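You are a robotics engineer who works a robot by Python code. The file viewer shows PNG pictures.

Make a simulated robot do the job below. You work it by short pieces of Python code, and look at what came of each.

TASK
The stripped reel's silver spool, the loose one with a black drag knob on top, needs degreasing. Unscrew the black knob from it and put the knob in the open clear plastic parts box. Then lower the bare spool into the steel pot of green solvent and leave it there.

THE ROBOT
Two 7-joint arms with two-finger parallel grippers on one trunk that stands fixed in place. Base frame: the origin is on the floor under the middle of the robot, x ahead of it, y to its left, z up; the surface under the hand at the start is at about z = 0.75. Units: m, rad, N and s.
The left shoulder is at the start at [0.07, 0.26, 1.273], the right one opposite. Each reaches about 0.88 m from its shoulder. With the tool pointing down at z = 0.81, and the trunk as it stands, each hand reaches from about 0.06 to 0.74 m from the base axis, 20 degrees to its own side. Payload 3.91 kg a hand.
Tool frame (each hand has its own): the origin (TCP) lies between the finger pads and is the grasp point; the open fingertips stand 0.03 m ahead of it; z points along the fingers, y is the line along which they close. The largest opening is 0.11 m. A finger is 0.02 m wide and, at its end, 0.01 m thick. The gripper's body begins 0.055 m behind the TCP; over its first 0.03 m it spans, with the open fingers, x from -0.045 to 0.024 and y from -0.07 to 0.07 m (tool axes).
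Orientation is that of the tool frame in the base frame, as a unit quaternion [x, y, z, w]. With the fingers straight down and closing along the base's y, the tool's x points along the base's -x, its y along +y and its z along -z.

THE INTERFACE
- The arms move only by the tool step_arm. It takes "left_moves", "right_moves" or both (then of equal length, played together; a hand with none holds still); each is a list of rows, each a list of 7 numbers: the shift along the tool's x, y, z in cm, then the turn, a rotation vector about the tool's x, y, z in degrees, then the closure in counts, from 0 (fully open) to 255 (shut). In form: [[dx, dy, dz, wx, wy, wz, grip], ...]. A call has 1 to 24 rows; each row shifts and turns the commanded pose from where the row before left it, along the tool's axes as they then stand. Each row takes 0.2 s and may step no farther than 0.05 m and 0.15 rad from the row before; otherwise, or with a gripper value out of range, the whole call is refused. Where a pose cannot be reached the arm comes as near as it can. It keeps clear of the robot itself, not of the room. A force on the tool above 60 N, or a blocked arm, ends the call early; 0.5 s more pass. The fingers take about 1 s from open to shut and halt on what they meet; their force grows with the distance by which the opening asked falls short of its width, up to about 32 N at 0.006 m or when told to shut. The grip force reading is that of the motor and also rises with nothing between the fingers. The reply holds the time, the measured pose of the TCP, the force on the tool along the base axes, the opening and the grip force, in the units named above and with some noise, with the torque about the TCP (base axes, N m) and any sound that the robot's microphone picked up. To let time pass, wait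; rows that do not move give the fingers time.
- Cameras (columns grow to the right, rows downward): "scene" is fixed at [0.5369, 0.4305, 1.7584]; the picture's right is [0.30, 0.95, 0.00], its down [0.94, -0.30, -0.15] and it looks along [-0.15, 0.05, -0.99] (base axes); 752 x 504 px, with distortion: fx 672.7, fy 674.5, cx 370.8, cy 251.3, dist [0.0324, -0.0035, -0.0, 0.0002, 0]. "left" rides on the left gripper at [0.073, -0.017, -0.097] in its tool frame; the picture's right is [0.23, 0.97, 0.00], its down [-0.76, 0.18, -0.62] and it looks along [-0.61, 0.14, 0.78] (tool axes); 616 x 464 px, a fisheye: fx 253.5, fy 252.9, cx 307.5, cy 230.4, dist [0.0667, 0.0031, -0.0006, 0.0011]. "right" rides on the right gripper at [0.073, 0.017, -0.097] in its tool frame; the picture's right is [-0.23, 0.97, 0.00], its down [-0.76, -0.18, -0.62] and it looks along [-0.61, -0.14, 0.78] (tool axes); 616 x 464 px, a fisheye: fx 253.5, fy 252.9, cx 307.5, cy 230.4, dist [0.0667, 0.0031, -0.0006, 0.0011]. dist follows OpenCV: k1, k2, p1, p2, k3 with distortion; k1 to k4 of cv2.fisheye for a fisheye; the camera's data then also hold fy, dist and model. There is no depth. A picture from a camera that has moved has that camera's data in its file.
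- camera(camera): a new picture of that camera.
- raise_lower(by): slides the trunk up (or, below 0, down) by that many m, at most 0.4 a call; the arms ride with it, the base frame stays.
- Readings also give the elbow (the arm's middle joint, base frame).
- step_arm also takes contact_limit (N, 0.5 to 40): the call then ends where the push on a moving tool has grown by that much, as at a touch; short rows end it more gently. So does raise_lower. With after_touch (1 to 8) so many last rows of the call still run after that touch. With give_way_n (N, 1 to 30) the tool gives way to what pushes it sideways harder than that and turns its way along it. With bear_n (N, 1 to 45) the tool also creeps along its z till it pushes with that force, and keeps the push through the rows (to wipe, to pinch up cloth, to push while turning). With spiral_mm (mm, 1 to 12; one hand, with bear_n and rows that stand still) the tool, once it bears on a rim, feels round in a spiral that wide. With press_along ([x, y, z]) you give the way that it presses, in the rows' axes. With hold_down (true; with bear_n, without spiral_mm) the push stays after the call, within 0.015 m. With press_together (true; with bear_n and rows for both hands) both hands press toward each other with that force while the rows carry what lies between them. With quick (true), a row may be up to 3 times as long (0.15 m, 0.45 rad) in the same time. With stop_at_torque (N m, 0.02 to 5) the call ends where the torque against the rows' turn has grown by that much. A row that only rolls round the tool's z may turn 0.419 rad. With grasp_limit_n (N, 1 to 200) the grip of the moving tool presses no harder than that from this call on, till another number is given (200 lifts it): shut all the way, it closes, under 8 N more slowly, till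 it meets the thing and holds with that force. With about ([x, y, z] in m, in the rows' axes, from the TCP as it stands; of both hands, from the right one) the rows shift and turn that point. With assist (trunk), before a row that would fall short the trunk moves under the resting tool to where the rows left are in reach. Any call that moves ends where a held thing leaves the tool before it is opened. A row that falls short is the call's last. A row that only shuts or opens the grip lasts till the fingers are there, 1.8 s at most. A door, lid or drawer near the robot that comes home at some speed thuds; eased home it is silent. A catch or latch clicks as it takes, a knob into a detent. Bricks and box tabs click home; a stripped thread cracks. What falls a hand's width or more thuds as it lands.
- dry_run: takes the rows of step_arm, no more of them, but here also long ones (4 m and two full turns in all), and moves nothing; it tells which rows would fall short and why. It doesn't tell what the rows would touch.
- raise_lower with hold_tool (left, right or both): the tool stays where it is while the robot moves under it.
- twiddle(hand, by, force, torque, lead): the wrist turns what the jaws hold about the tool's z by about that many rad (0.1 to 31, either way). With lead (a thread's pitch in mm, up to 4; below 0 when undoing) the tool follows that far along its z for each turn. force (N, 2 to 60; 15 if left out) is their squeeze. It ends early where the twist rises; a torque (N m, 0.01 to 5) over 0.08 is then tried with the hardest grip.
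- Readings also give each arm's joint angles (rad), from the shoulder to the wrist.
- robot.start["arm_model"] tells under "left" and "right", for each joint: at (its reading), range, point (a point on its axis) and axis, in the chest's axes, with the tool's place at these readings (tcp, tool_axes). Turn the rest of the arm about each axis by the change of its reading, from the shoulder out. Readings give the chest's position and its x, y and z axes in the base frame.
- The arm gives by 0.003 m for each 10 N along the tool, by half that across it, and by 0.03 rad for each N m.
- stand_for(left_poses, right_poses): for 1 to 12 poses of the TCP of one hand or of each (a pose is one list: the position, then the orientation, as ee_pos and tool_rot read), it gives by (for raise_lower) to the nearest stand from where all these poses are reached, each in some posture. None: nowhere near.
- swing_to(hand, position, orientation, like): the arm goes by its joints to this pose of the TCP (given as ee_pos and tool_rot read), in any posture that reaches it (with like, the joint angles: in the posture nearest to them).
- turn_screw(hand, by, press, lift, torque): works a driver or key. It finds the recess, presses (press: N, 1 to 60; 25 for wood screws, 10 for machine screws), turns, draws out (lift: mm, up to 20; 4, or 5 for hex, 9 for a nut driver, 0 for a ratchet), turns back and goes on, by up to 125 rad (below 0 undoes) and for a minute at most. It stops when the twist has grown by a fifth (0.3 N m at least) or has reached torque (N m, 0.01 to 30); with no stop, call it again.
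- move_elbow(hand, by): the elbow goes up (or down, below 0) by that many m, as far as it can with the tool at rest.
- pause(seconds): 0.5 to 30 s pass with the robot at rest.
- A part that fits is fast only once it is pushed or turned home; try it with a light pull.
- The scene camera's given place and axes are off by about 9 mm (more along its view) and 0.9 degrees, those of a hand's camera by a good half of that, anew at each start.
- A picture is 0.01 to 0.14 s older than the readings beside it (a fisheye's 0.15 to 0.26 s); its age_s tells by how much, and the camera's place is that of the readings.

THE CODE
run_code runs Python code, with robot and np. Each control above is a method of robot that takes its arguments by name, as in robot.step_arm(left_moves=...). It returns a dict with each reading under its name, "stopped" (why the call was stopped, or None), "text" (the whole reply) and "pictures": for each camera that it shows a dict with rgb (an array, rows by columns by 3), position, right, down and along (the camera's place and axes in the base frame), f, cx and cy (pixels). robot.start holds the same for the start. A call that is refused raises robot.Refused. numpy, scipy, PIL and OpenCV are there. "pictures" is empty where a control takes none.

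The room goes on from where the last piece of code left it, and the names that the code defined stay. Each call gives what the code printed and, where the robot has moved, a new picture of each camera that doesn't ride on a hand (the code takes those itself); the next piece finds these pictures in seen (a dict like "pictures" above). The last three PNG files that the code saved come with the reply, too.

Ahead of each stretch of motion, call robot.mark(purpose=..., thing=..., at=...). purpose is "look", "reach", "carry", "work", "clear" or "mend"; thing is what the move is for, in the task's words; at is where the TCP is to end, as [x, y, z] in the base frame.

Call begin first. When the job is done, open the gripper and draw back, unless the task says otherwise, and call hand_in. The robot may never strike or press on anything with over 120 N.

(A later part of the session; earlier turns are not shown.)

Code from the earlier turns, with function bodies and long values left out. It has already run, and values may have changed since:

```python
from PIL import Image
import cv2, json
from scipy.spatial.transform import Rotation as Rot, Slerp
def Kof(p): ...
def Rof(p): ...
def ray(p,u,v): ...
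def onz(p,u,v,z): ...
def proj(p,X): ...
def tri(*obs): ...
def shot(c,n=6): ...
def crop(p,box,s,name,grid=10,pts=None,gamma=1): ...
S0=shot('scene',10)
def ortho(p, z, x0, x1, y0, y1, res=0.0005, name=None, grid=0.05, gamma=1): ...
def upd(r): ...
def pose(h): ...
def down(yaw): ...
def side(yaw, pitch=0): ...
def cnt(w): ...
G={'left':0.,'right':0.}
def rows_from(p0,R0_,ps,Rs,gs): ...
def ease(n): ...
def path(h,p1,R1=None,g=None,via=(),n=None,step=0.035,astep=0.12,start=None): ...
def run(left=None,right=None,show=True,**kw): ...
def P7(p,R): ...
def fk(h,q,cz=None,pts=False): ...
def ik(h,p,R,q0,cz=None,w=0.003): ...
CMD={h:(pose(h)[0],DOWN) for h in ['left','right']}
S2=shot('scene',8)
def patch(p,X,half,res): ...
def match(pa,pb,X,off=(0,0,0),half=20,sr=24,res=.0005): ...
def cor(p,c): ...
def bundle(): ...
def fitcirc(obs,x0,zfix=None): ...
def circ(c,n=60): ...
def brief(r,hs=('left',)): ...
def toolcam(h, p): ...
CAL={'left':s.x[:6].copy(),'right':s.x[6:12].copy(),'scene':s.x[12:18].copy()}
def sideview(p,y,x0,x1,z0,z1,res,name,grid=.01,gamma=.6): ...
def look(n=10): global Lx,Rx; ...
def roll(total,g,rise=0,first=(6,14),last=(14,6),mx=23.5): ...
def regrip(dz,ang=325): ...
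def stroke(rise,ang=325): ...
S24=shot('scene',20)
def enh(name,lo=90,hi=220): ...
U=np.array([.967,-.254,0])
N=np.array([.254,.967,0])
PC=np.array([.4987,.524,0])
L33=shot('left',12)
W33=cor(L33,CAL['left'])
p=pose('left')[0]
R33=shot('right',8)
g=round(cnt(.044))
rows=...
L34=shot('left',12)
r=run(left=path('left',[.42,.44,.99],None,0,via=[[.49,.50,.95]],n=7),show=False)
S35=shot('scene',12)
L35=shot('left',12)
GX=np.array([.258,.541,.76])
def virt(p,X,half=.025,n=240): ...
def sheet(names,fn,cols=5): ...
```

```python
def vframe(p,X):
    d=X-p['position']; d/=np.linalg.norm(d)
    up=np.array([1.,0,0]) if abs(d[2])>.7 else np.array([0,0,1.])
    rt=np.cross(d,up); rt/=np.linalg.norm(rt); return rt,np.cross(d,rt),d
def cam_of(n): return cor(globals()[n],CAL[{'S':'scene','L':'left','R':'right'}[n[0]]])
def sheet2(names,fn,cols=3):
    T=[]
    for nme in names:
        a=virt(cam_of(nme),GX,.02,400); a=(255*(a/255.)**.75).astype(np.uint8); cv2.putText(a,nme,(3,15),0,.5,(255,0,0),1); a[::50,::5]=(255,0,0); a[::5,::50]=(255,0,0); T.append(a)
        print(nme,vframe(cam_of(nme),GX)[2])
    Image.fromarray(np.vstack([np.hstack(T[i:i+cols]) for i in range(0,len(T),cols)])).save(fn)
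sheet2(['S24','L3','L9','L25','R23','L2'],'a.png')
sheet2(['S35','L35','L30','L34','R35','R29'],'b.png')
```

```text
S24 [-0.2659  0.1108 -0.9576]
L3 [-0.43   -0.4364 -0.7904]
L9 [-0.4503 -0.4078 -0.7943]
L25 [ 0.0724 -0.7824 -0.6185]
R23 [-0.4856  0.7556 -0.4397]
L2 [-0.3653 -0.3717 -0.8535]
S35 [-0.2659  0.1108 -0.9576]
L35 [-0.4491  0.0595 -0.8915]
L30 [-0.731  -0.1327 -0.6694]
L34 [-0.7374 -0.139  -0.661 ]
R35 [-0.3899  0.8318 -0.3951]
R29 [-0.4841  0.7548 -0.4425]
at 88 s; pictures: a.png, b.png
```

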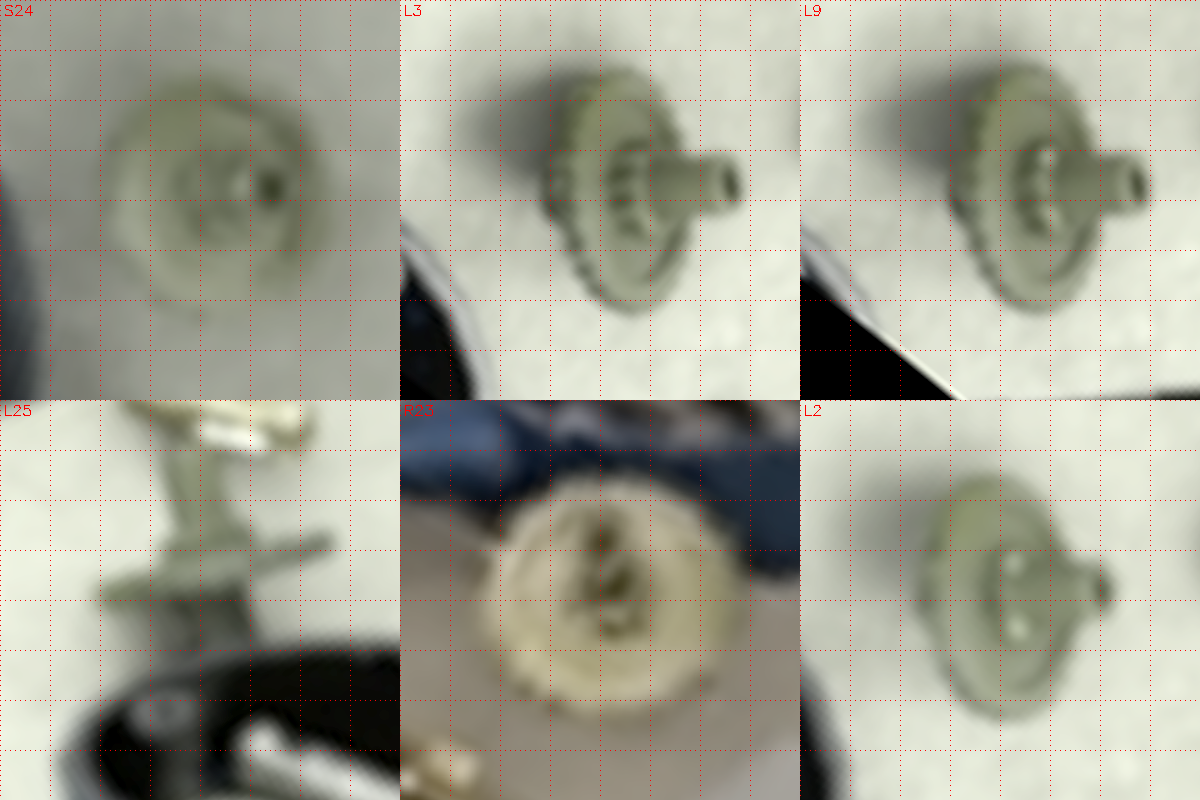

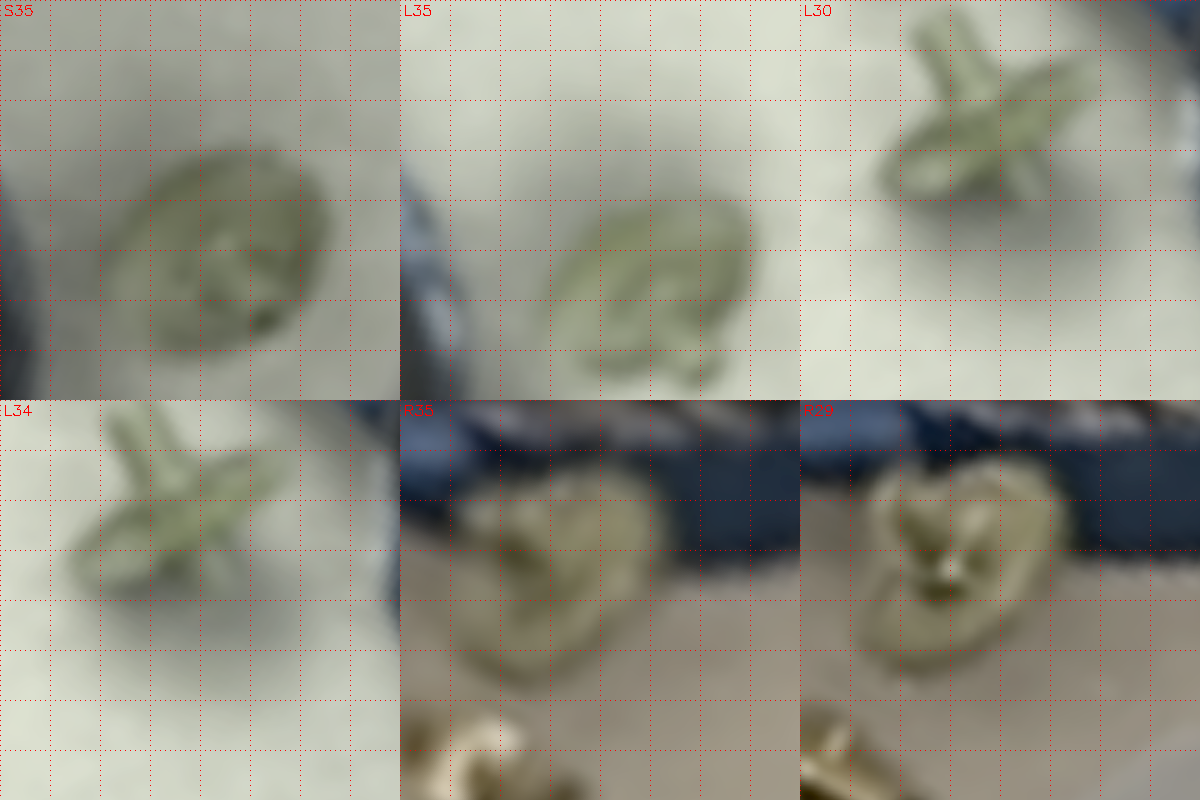

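```python
def axisfit(D):
    A=[];b=[]
    for n,(du,dv) in D.items():
        rt,dn,d=vframe(cam_of(n),GX); A+= [rt,dn]; b+=[du*1e-4,dv*1e-4]
    x=np.linalg.lstsq(np.array(A),np.array(b),rcond=None)[0]; print('len',np.linalg.norm(x),'res',((np.array(A)@x-b)*1e4).round())
    a=x/np.linalg.norm(x); print(a,'tilt',np.degrees(np.arccos(a[2])),'az',np.degrees(np.arctan2(a[1],a[0]))); return a
a0=axisfit({'S24':(55,-10),'L3':(104,-5),'L9':(105,-4),'L25':(-28,-125),'R23':(-10,-52),'L2':(100,-6)})
a1=axisfit({'S35':(45,66),'L35':(50,82),'L30':(-52,-108),'L34':(-48,-110),'R35':(-72,-62),'R29':(-70,-72)})
print('axis change',np.degrees(np.arccos(a0@a1)))
th=(np.arccos(a0[2])+np.arccos(a1[2]))/2; ph=np.arctan2(a1[1],a1[0])-np.arctan2(a0[1],a0[0])
for k in (1/np.cos(th),1.1,1.3,1.5):
    Rn=Rot.from_rotvec([0,0,ph])*Rot.from_rotvec(-a0*ph*k); print(k,np.degrees(Rn.magnitude()),Rn.as_rotvec(degrees=True))
```

```text
len 0.012370178973792995 res [ 1.  5.  2. -3. -0. -1.  1.  4.  2. -3.  1. -2.]
[ 0.2728 -0.5455  0.7925] tilt 37.58277563665562 az -63.43584519337001
len 0.01169040823227198 res [ 3.  5.  3.  2.  3.  3. -1.  5.  4. -7. -2.  2.]
[-0.4059 -0.5011  0.7643] tilt 40.15582379811958 az -129.00851097992378
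axis change 39.795763317873856
1.284390333710998 48.59212067958181 [ -5.235  -48.0157   5.3178]
1.1 42.43719845578863 [ -4.563  -41.8522  -5.3371]
1.3 49.209011820193396 [ -5.2906 -48.5259   6.2268]
1.5 58.07440165806886 [ -5.9854 -54.8987  17.9708]
at 88 s; pictures: none, as the robot has not moved
```

```python
def vtri(D):
    obs=[]
    for n,(u,v) in D.items():
        c=cam_of(n); rt,dn,d=vframe(c,GX); obs.append((c,*proj(c,GX+(u-199.5)*1e-4*rt+(v-199.5)*1e-4*dn)[0]))
    X,e=tri(*obs); print(X,np.round(e,4)); return X
top0=vtri({'S24':(272,188),'L3':(331,184),'L9':(338,185),'L25':(187,42),'R23':(200,138),'L2':(302,190)})
cen0=vtri({'S24':(217,198),'L3':(223,189),'L9':(229,189),'L25':(214,170),'R23':(210,192),'L2':(200,197)})
top1=vtri({'S35':(262,320),'L35':(300,370),'L30':(137,20),'L34':(128,10),'R35':(82,108),'R29':(95,95)})
cen1=vtri({'S35':(217,254),'L35':(250,288),'L30':(188,130),'L34':(175,122),'R35':(156,173),'R29':(165,168)})
def e(az): return np.array([np.cos(np.radians(az)),np.sin(np.radians(az)),0])
rad=np.linalg.norm((top0-top1)[:2])/np.linalg.norm(e(-63.4)-e(-129)); piv=(top0-rad*e(-63.4)+top1-rad*e(-129))/2; print(rad,piv)
x0,x1,y0,y1,res=.19,.31,.47,.61,.00014
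ortho(cor(S35,CAL['scene']),.768,x0,x1,y0,y1,res,'a.png',grid=.01,gamma=.7)
ortho(cor(L35,CAL['left']),.768,x0,x1,y0,y1,res,'b.png',grid=.01,gamma=.7)
for fn in ('a.png','b.png'):
  a=np.array(Image.open(fn))
  for az,col in ((-129,(255,0,255)),(-63,(0,255,255))):
    c=piv+(rad+.004)*e(az)
    for sg in (-1,1):
        q=[c+i*e(az)+sg*j*e(az+90) for i,j in ((-.01,.005),(.01,.005),(.01,.016),(-.01,.016))]
        cv2.polylines(a,[np.array([[(y1-k[1])/res,(x1-k[0])/res] for k in q],np.int32)],True,col,1)
  Image.fromarray(a).save(fn)
```

```text
[0.2621 0.5328 0.7714] [0.0005 0.0004 0.0011 0.0026 0.0011 0.0022]
[0.2587 0.5395 0.7615] [0.0005 0.0007 0.0012 0.0022 0.0012 0.0019]
[0.2489 0.5321 0.7737] [0.0012 0.0028 0.0011 0.0016 0.002  0.0024]
[0.2535 0.5379 0.7647] [0.0008 0.0034 0.0011 0.001  0.0016 0.0022]
0.012178728389776695 [0.2566 0.5427 0.7726]
at 88 s; pictures: a.png, b.png
```

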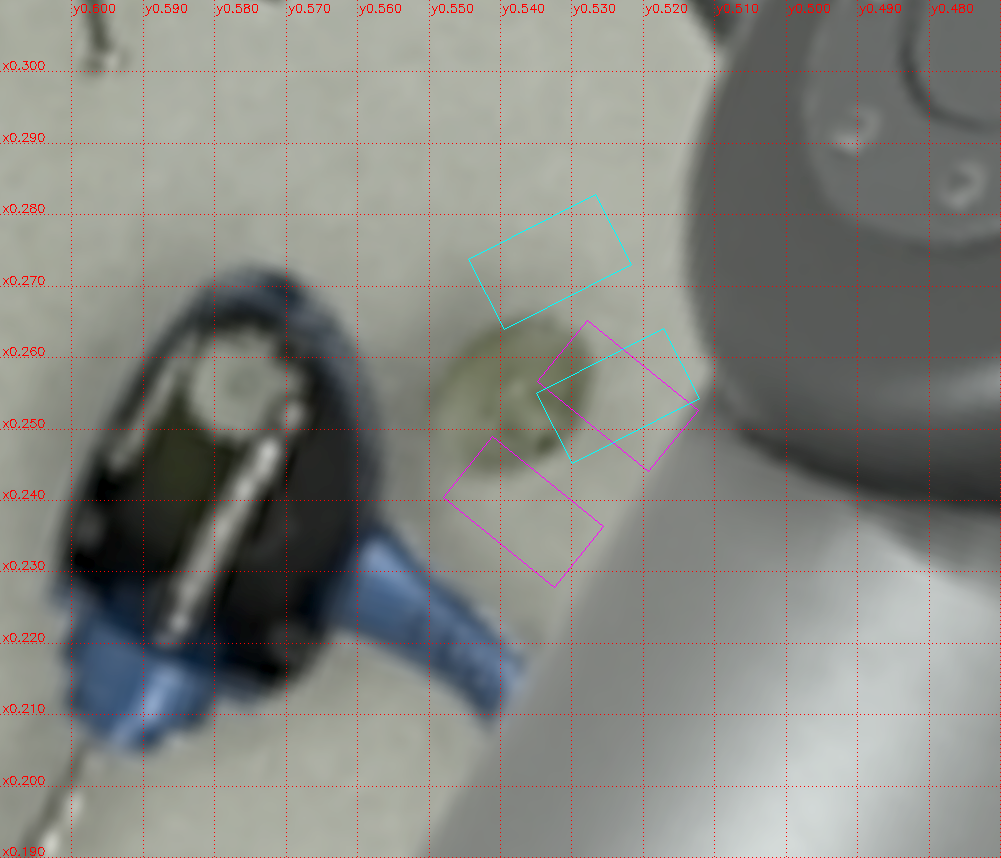

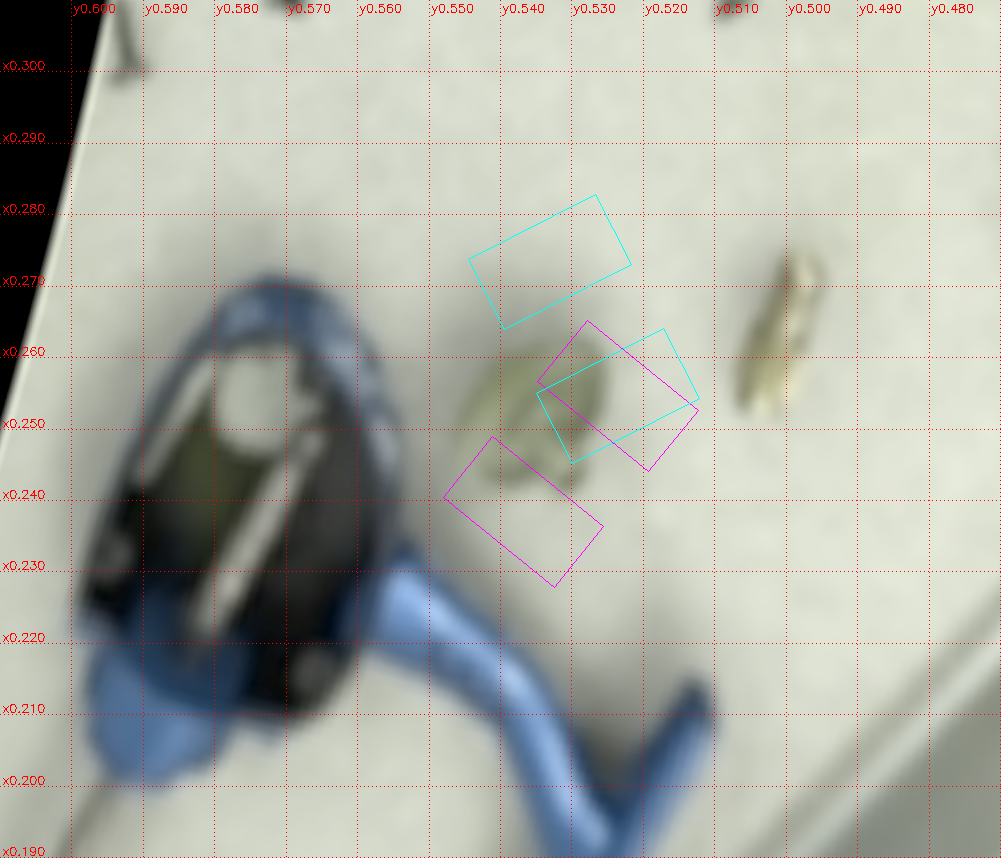

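```python
c=piv+(rad+.004)*e(-129)
robot.mark(purpose='mend',thing='small gear that rolled on the tray: roll it back',at=[float(c[0]),float(c[1]),.797])
CMD['left']=pose('left')
x=path('left',[c[0],c[1],.822],down(-129),cnt(.0105),via=[[c[0]+.01,c[1]-.005,.92]],n=12)
print(robot.dry_run(left_moves=x[0])['text'])
r=run(left=x,show=False); brief(r)
L36=shot('left',14); T36=pose('left'); R36=shot('right',14)
crop(L36,(255,125,355,225),10,'a.png',gamma=.7)
Image.fromarray(virt(cam_of('R36'),GX+[0,0,.015],.04,800)).save('b.png')
```

```text
every row is in reach
stopped: None
time: 90.5
left_ee_pos: [0.2458, 0.5296, 0.8199]
left_tool_rot: [0.903, 0.43, -0.003, 0.001]
left_force: [-0.7, 0.4, 0.9]
left_wrist_torque: [0.01, 0.0, -0.01]
left_opening: 0.0259
left_grasp_force: 0.2
left_joint angles: [0.19, 1.862, -0.7, 2.309, -1.011, -0.096, -0.103]
left joints allow a turn about the tool's z of: [2.793, -2.967]
at 91 s; pictures: scene, a.png, b.png
```

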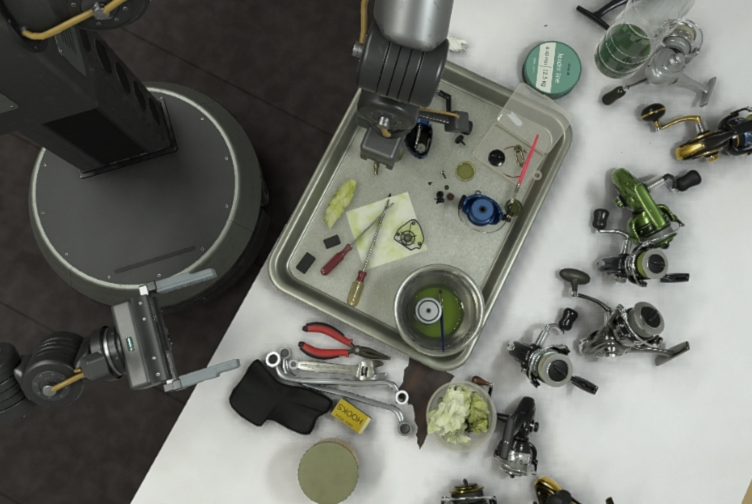

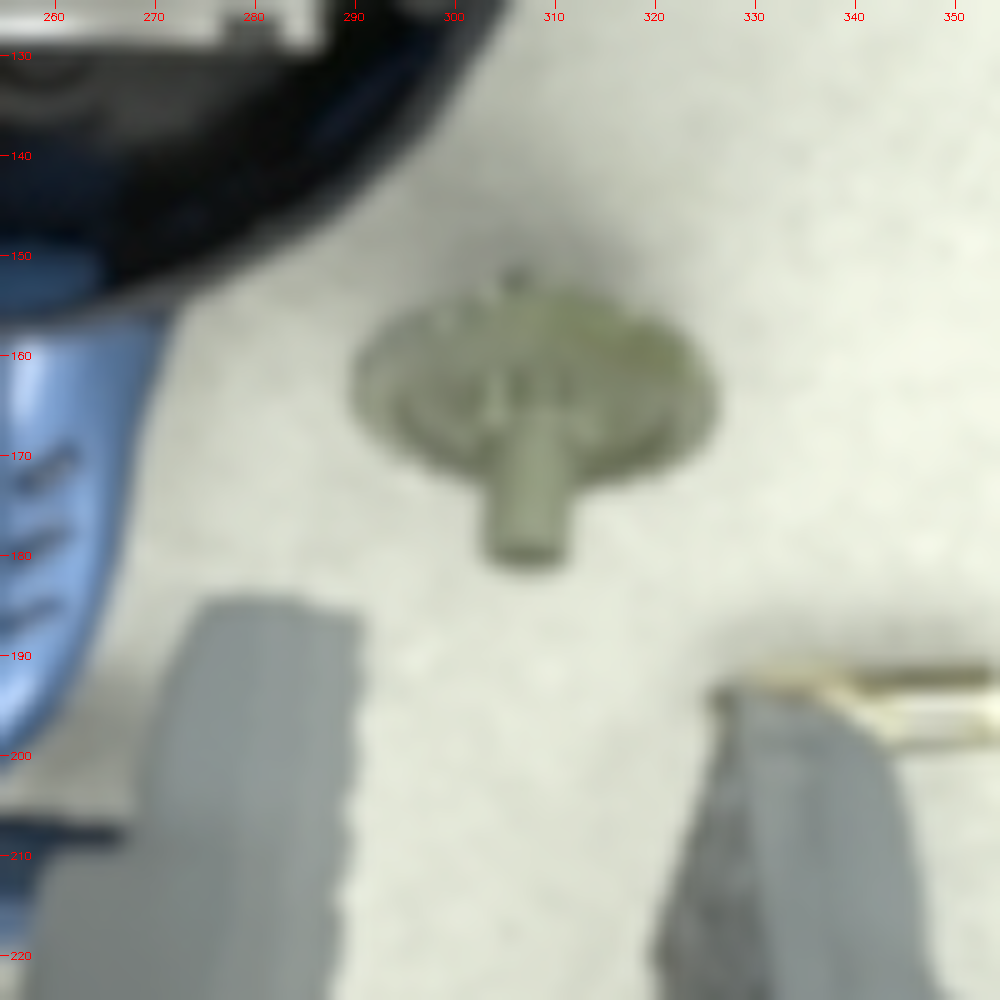

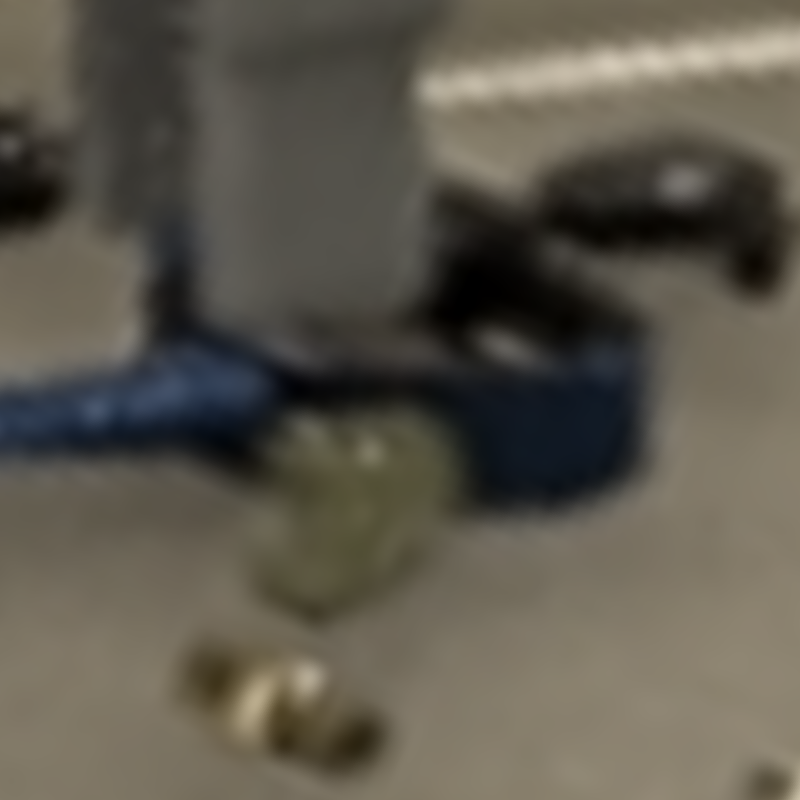

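```python
C=toolcam('left',L36); zt=T36[0][2]
print('top',onz(C,307.2,180.2,zt-.7715),'cen',onz(C,308,163.3,zt-.7617),'stub',onz(C,306,152,zt-.7545))
print('edges',onz(C,289.5,162.3,zt-.7617),onz(C,326.5,164.3,zt-.7617))
print('finger',onz(C,291,185.5,.03),onz(C,326.5,193.5,.03),onz(C,319.5,220,.03))
print(T36[1].inv().apply(top1-T36[0]),T36[1].inv().apply(cen1-T36[0]))
print(tri((cam_of('L36'),307.2,180.2),(cam_of('R36'),*proj(cam_of('R36'),top1)[0])))
```

```text
top [ 0.0046 -0.0001  0.0484] cen [ 0.0122 -0.0012  0.0582] stub [ 0.0171 -0.0037  0.0654]
edges [ 0.0103 -0.0134  0.0582] [0.0143 0.011  0.0582]
finger [ 0.0085 -0.0105  0.03  ] [0.0078 0.0108 0.03  ] [-0.0119  0.0116  0.03  ]
[0.0042 0.0009 0.0462] [0.0116 0.0008 0.0552]
(array([0.2475, 0.5337, 0.7731]), [0.0005736455279416072, 0.0005736455279416322])
at 91 s; pictures: none, as the robot has not moved
```

```python
g=round(cnt(.0105))
rows=[[.05,0,.3,0,0,0,g],[.05,0,.45,0,0,0,g],[.03,0,.45,0,0,0,g],[0,0,.4,0,0,0,g],[0,0,.3,0,0,0,g],[0,0,.25,0,0,0,g],[0,0,.15,0,0,0,g]]
r=upd(robot.step_arm(left_moves=rows,contact_limit=2.0,grasp_limit_n=200)); brief(r)
L37=shot('left',14); T37=pose('left'); R37=shot('right',14)
crop(L37,(255,135,355,235),10,'a.png',gamma=.7)
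Image.fromarray(virt(cam_of('R37'),GX+[0,0,.015],.04,800)).save('b.png')
```

```text
stopped: None
time: 92.7
left_ee_pos: [0.2473, 0.531, 0.7984]
left_tool_rot: [0.903, 0.429, -0.004, 0.001]
left_force: [-0.4, -0.4, 0.0]
left_wrist_torque: [0.01, 0.02, -0.01]
left_opening: 0.01
left_grasp_force: 0.0
left_joint angles: [0.169, 1.808, -0.721, 2.272, -1.0, -0.143, -0.131]
left joints allow a turn about the tool's z of: [2.793, -3.142]
at 93 s; pictures: scene, a.png, b.png
```

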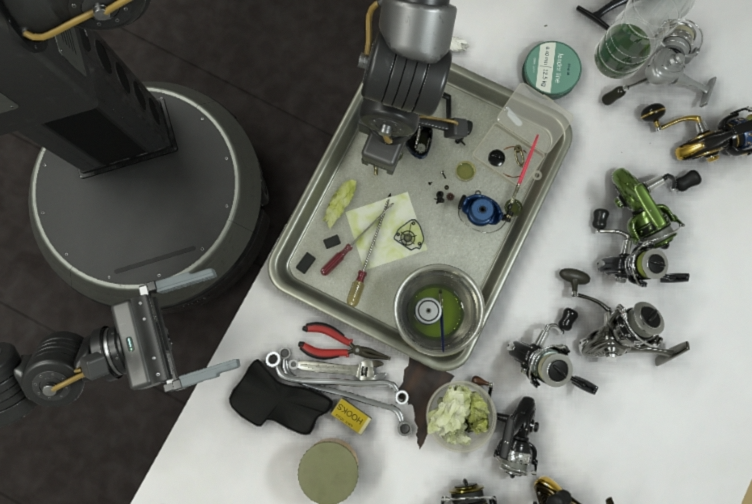

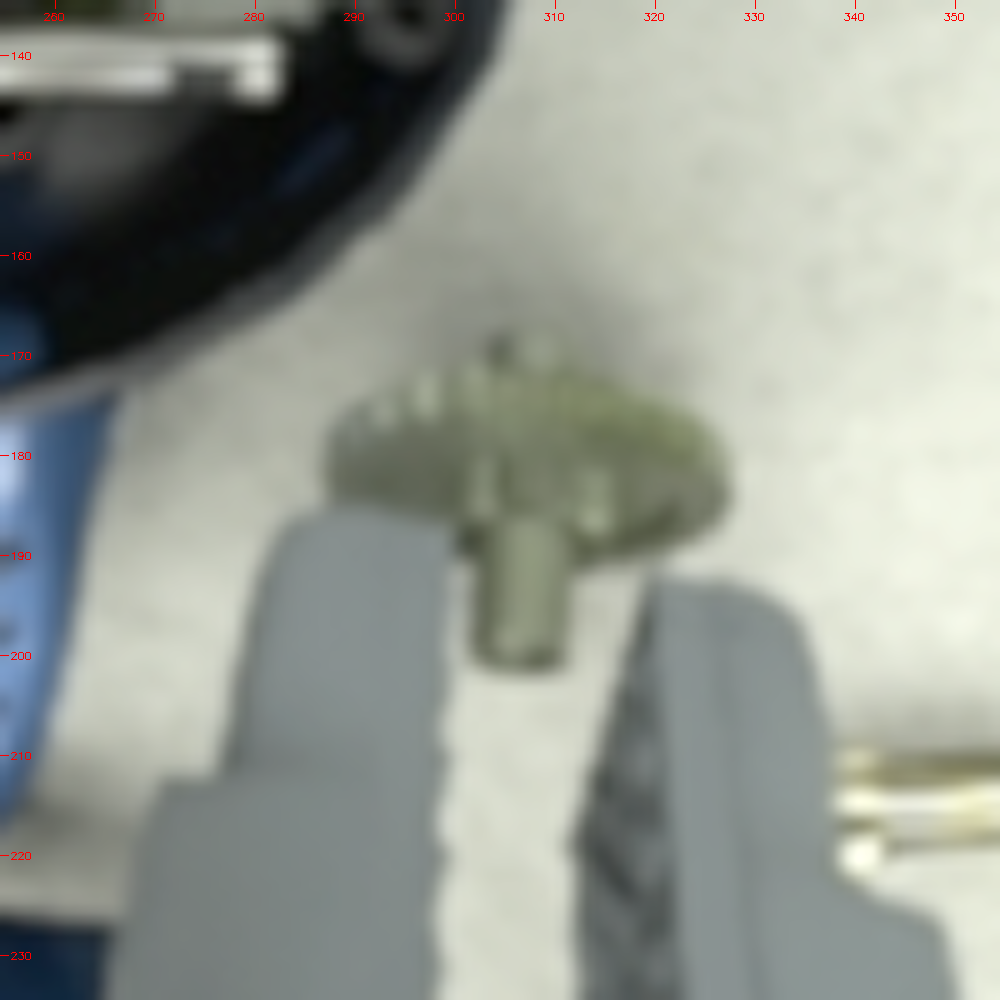

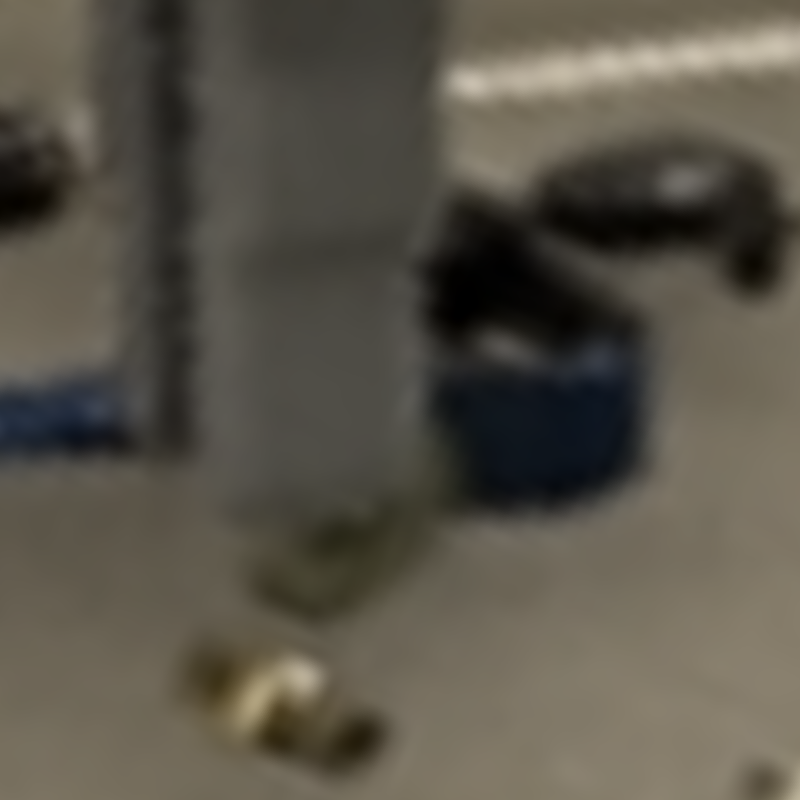

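```python
c=piv+(rad+.002)*e(-60)
robot.mark(purpose='mend',thing='small gear that rolled on the tray: roll it back',at=[float(c[0]),float(c[1]),.797])
rows=[[0,0,.1,0,0,-1,g],[0,0,.05,0,0,-2,g]]+[[0,0,0,0,0,-4,g]]*9+[[0,0,0,0,0,-2,g],[0,0,0,0,0,-1,g]]
r=upd(robot.step_arm(left_moves=rows,about=[.015,-.0015,.03],contact_limit=2.5)); brief(r)
L38=shot('left',14); T38=pose('left'); R38=shot('right',14)
crop(L38,(255,135,355,235),10,'a.png',gamma=.7)
Image.fromarray(virt(cam_of('R38'),GX+[0,0,.015],.04,800)).save('b.png')
```

```text
stopped: None
time: 95.7
left_ee_pos: [0.2569, 0.5278, 0.7965]
left_tool_rot: [0.689, 0.725, -0.001, 0.0]
left_force: [1.2, 0.3, 0.5]
left_wrist_torque: [-0.02, -0.03, 0.02]
left_opening: 0.01
left_grasp_force: 0.1
left_joint angles: [0.168, 1.766, -0.667, 2.258, -1.063, -0.145, 0.618]
left joints allow a turn about the tool's z of: [3.491, -2.269]
at 96 s; pictures: scene, a.png, b.png
```

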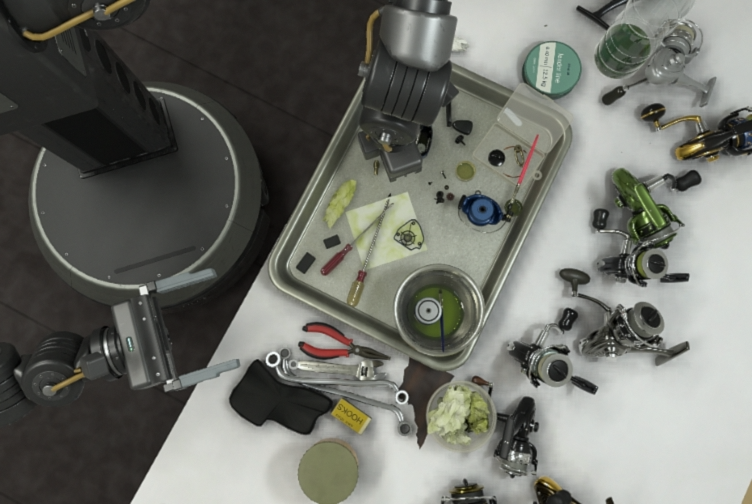

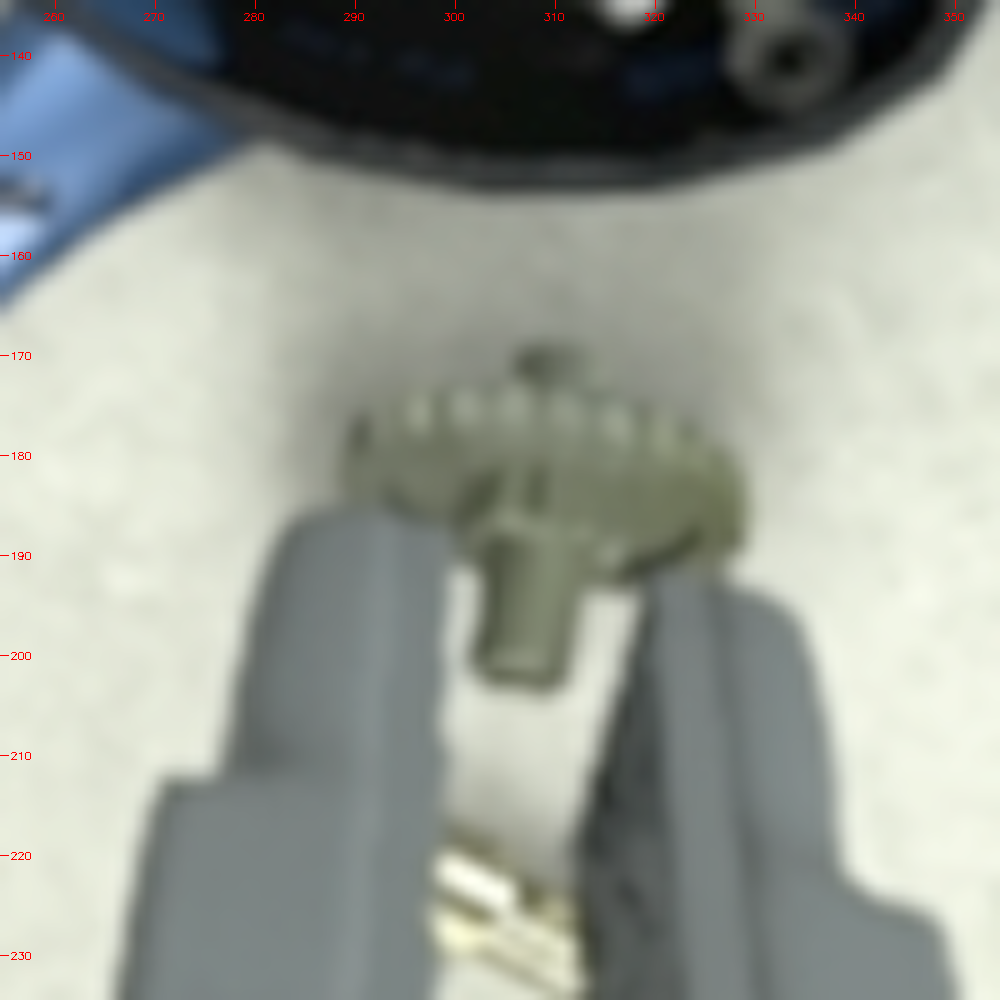

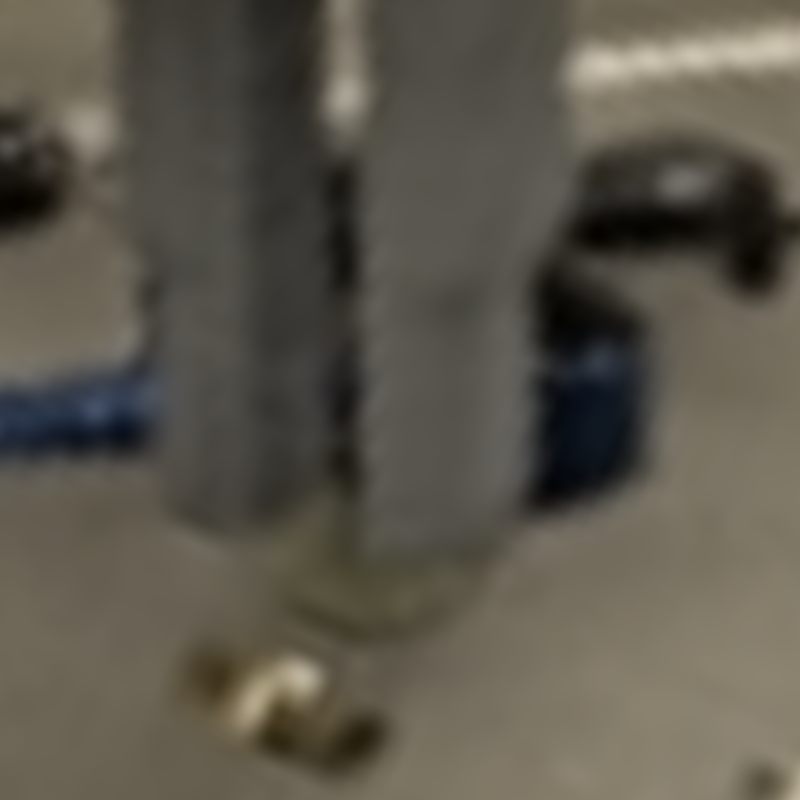

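```python
rows=[[0,0,0,0,0,-a,g] for a in (1.5,3,4,4,4,3,1.5,1)]+[[0,0,0,0,0,0,g]]*3
r=upd(robot.step_arm(left_moves=rows,about=[.015,-.001,.03],contact_limit=2.5)); brief(r)
L39=shot('left',14); T39=pose('left'); R39=shot('right',14)
crop(L39,(255,135,355,235),10,'a.png',gamma=.7)
Image.fromarray(virt(cam_of('R39'),GX+[0,0,.015],.04,800)).save('b.png')
```

```text
stopped: None
time: 98.0
left_ee_pos: [0.2618, 0.5294, 0.798]
left_tool_rot: [0.538, 0.843, 0.0, -0.001]
left_force: [0.4, 0.3, 0.2]
left_mean force: [-0.16, 0.06, -0.08]
left_wrist_torque: [-0.01, 0.0, -0.02]
left_opening: 0.01
left_grasp_force: 0.0
left_joint angles: [0.171, 1.752, -0.649, 2.246, -1.086, -0.141, 1.004]
left joints allow a turn about the tool's z of: [4.014, -1.92]
at 98 s; pictures: scene, a.png, b.png
```

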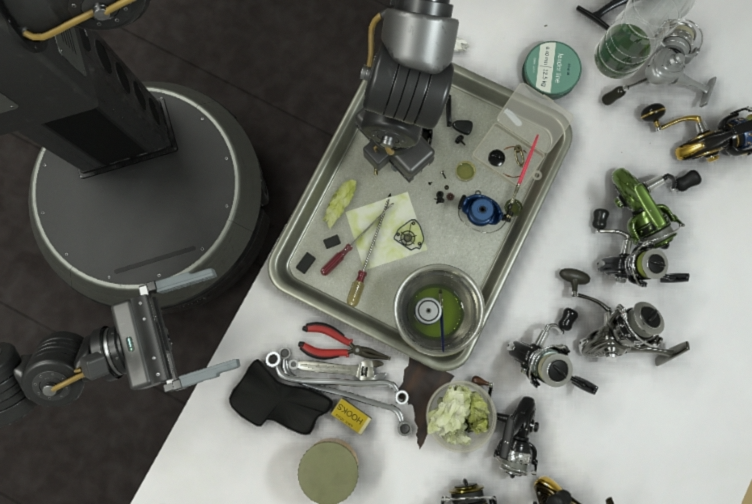

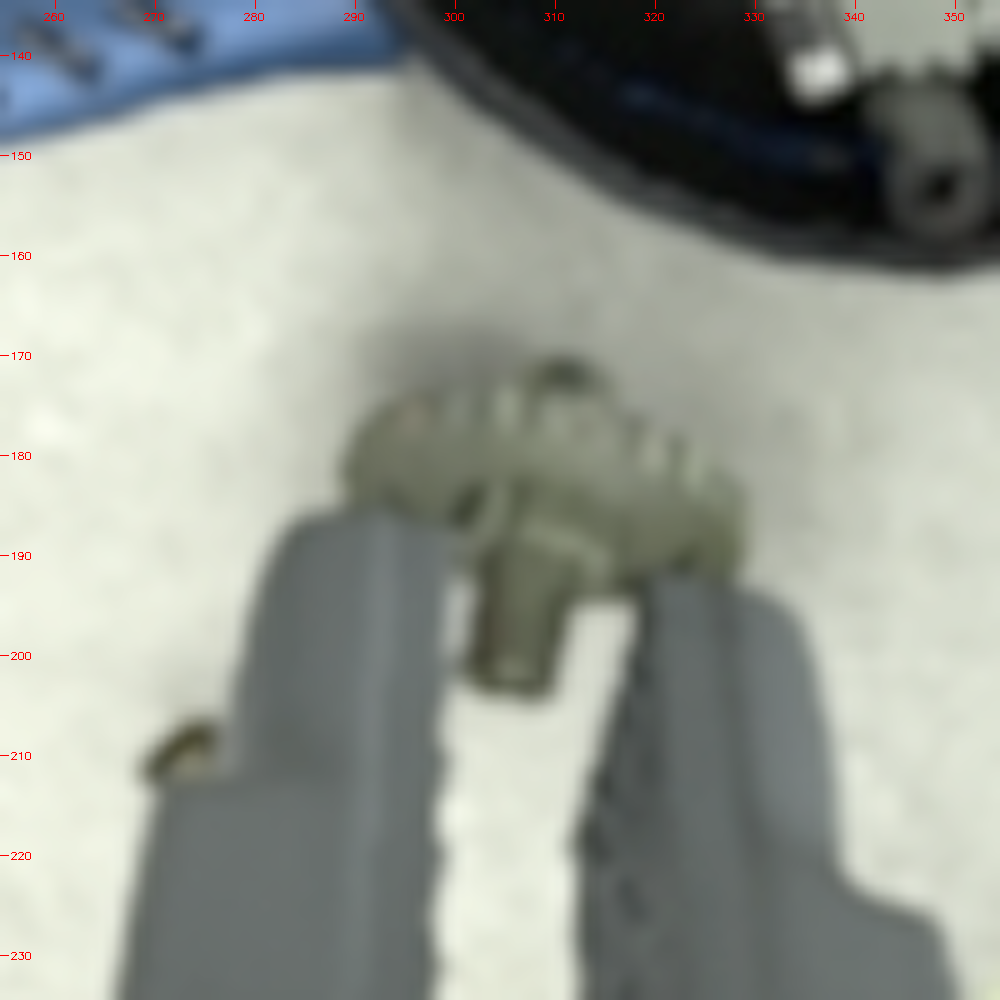

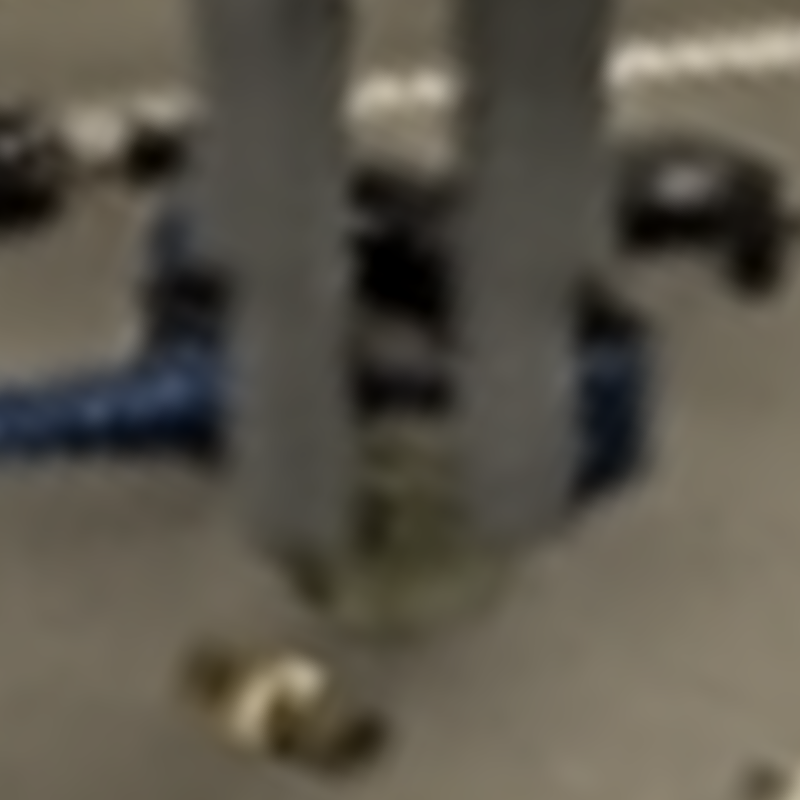

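```python
robot.mark(purpose='clear',thing='small gear on the tray',at=[.42,.42,.98])
r=upd(robot.step_arm(left_moves=[[0,-.02,-d,0,0,0,g] for d in (.15,.3,.4)]+[[0,0,-d,0,0,0,g] for d in (.6,.7,.5)])); brief(r)
L40=shot('left',8); R40=shot('right',12); G['left']=g
CMD['left']=pose('left')
r=run(left=path('left',[.42,.42,.98],None,0,via=[[.265,.528,.94]],n=10),show=False); brief(r)
r=upd(robot.pause(seconds=2))
S41=shot('scene',14); R41=shot('right',14); L41=shot('left',14)
sheet2(['S24','S41','L41','R23','R40','R41'],'a.png')
crop(S41,(380,70,590,380),4,'b.png',grid=20)
```

```text
stopped: None
time: 99.6
left_ee_pos: [0.2607, 0.5287, 0.8245]
left_tool_rot: [0.538, 0.843, 0.0, -0.001]
left_force: [-0.3, 0.8, 0.7]
left_wrist_torque: [-0.02, -0.01, 0.0]
left_opening: 0.01
left_grasp_force: 0.0
left_joint angles: [0.197, 1.808, -0.618, 2.285, -1.105, -0.082, 1.035]
left joints allow a turn about the tool's z of: [4.014, -1.92]
stopped: None
time: 102.0
left_ee_pos: [0.4211, 0.4217, 0.9787]
left_tool_rot: [0.536, 0.844, -0.001, -0.004]
left_force: [-0.1, 0.0, -1.0]
left_wrist_torque: [-0.01, -0.06, 0.03]
left_opening: 0.1103
left_grasp_force: 0.0
left_joint angles: [-0.511, 2.325, 0.389, 2.119, -1.012, 0.415, 1.447]
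left joints allow a turn about the tool's z of: [4.363, -1.571]
S24 [-0.2659  0.1108 -0.9576]
S41 [-0.2659  0.1108 -0.9576]
L41 [-0.3349  0.1618 -0.9283]
R23 [-0.4856  0.7556 -0.4397]
R40 [-0.3895  0.832  -0.3951]
R41 [-0.3897  0.8319 -0.3952]
at 104 s; pictures: scene, a.png, b.png
```

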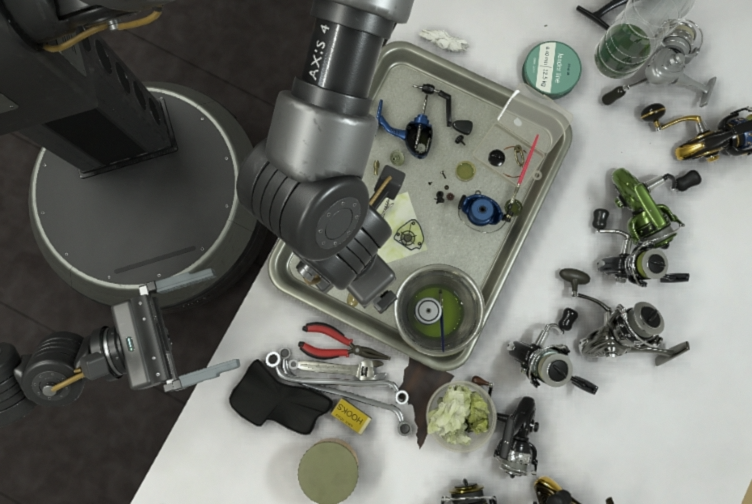

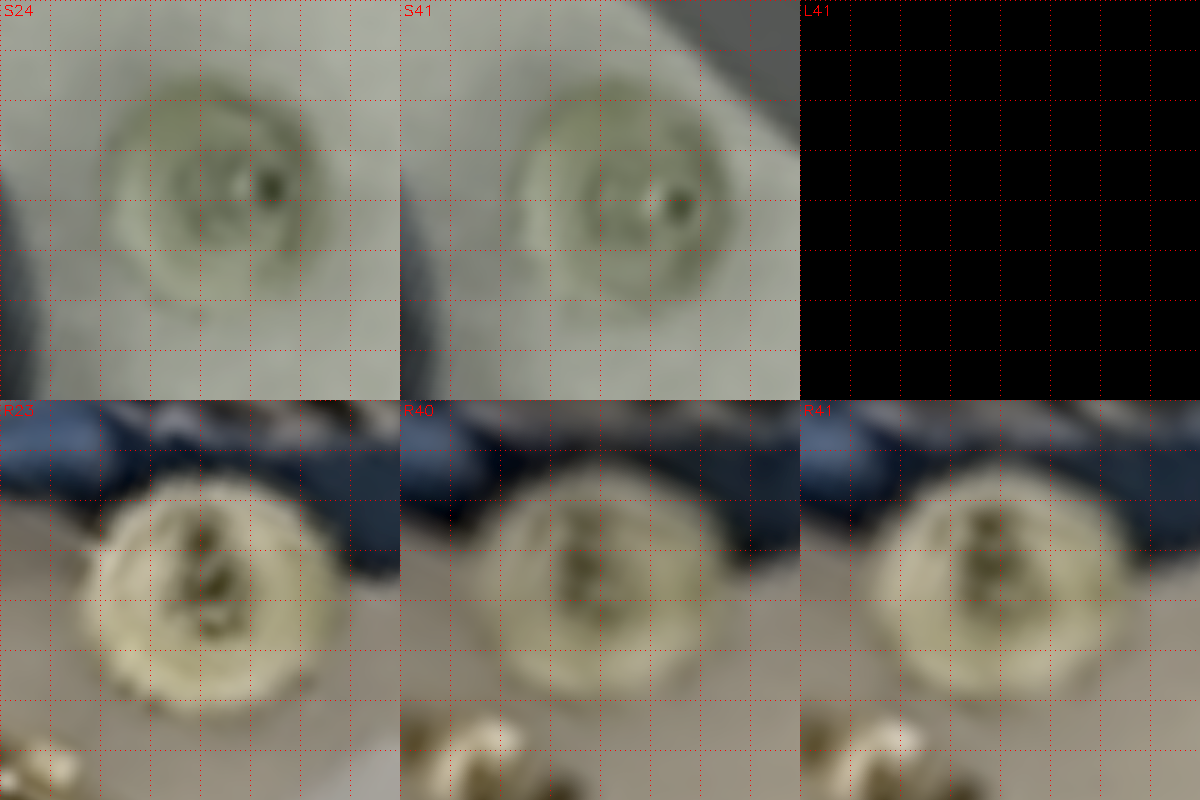

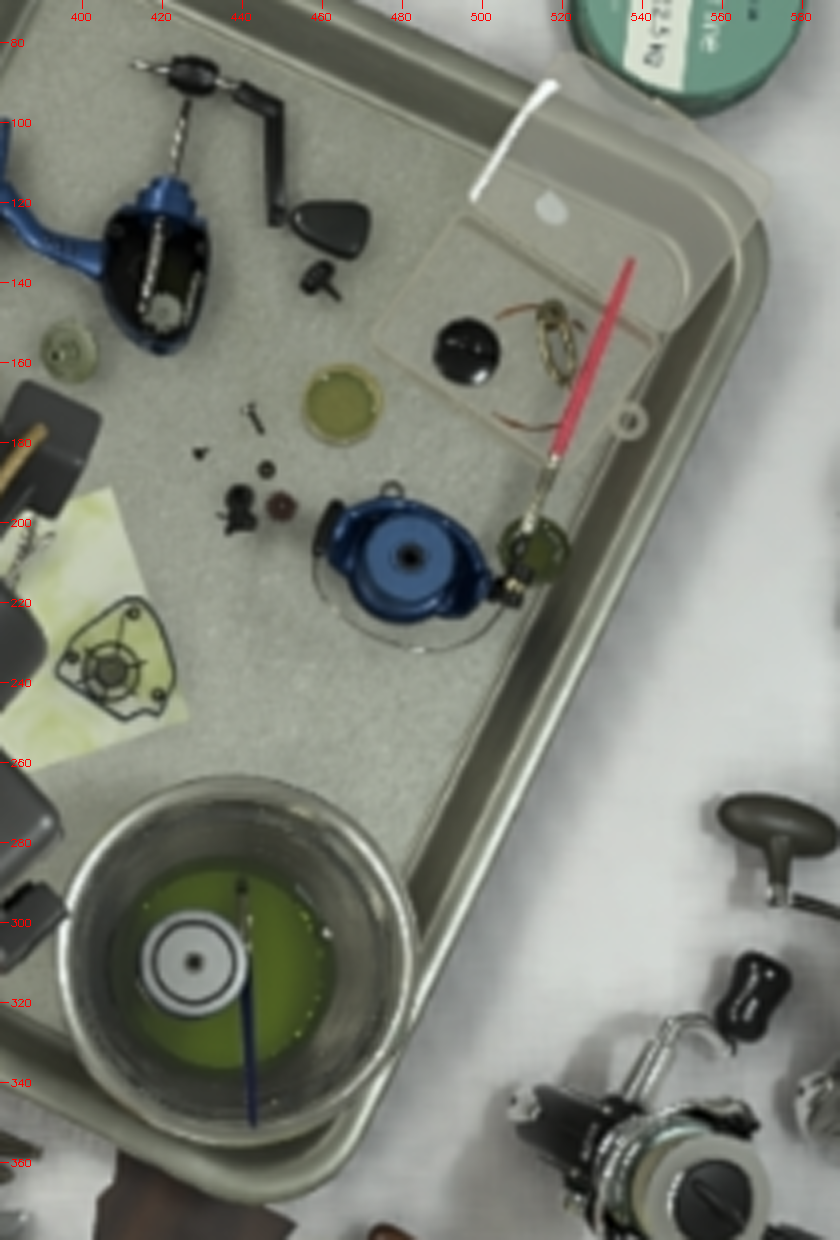

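```python
d=np.minimum.reduce([np.abs(S41['rgb'].astype(int)-q['rgb']).max(2) for q in (S0,S2)])
Image.fromarray(np.clip(d*4,0,255).astype(np.uint8)).resize((1504,1008)).save('a.png')
Image.fromarray(np.hstack([ortho(cam_of(n),.755,.22,.48,.33,.62,.0005) for n in ('S2','S41')])).save('b.png')
Image.fromarray(np.hstack([ortho(cam_of(n),.755,.22,.48,.33,.62,.0005) for n in ('L0','L35','L41')])).save('c.png')
```

```text
at 104 s; pictures: a.png, b.png, c.png
```

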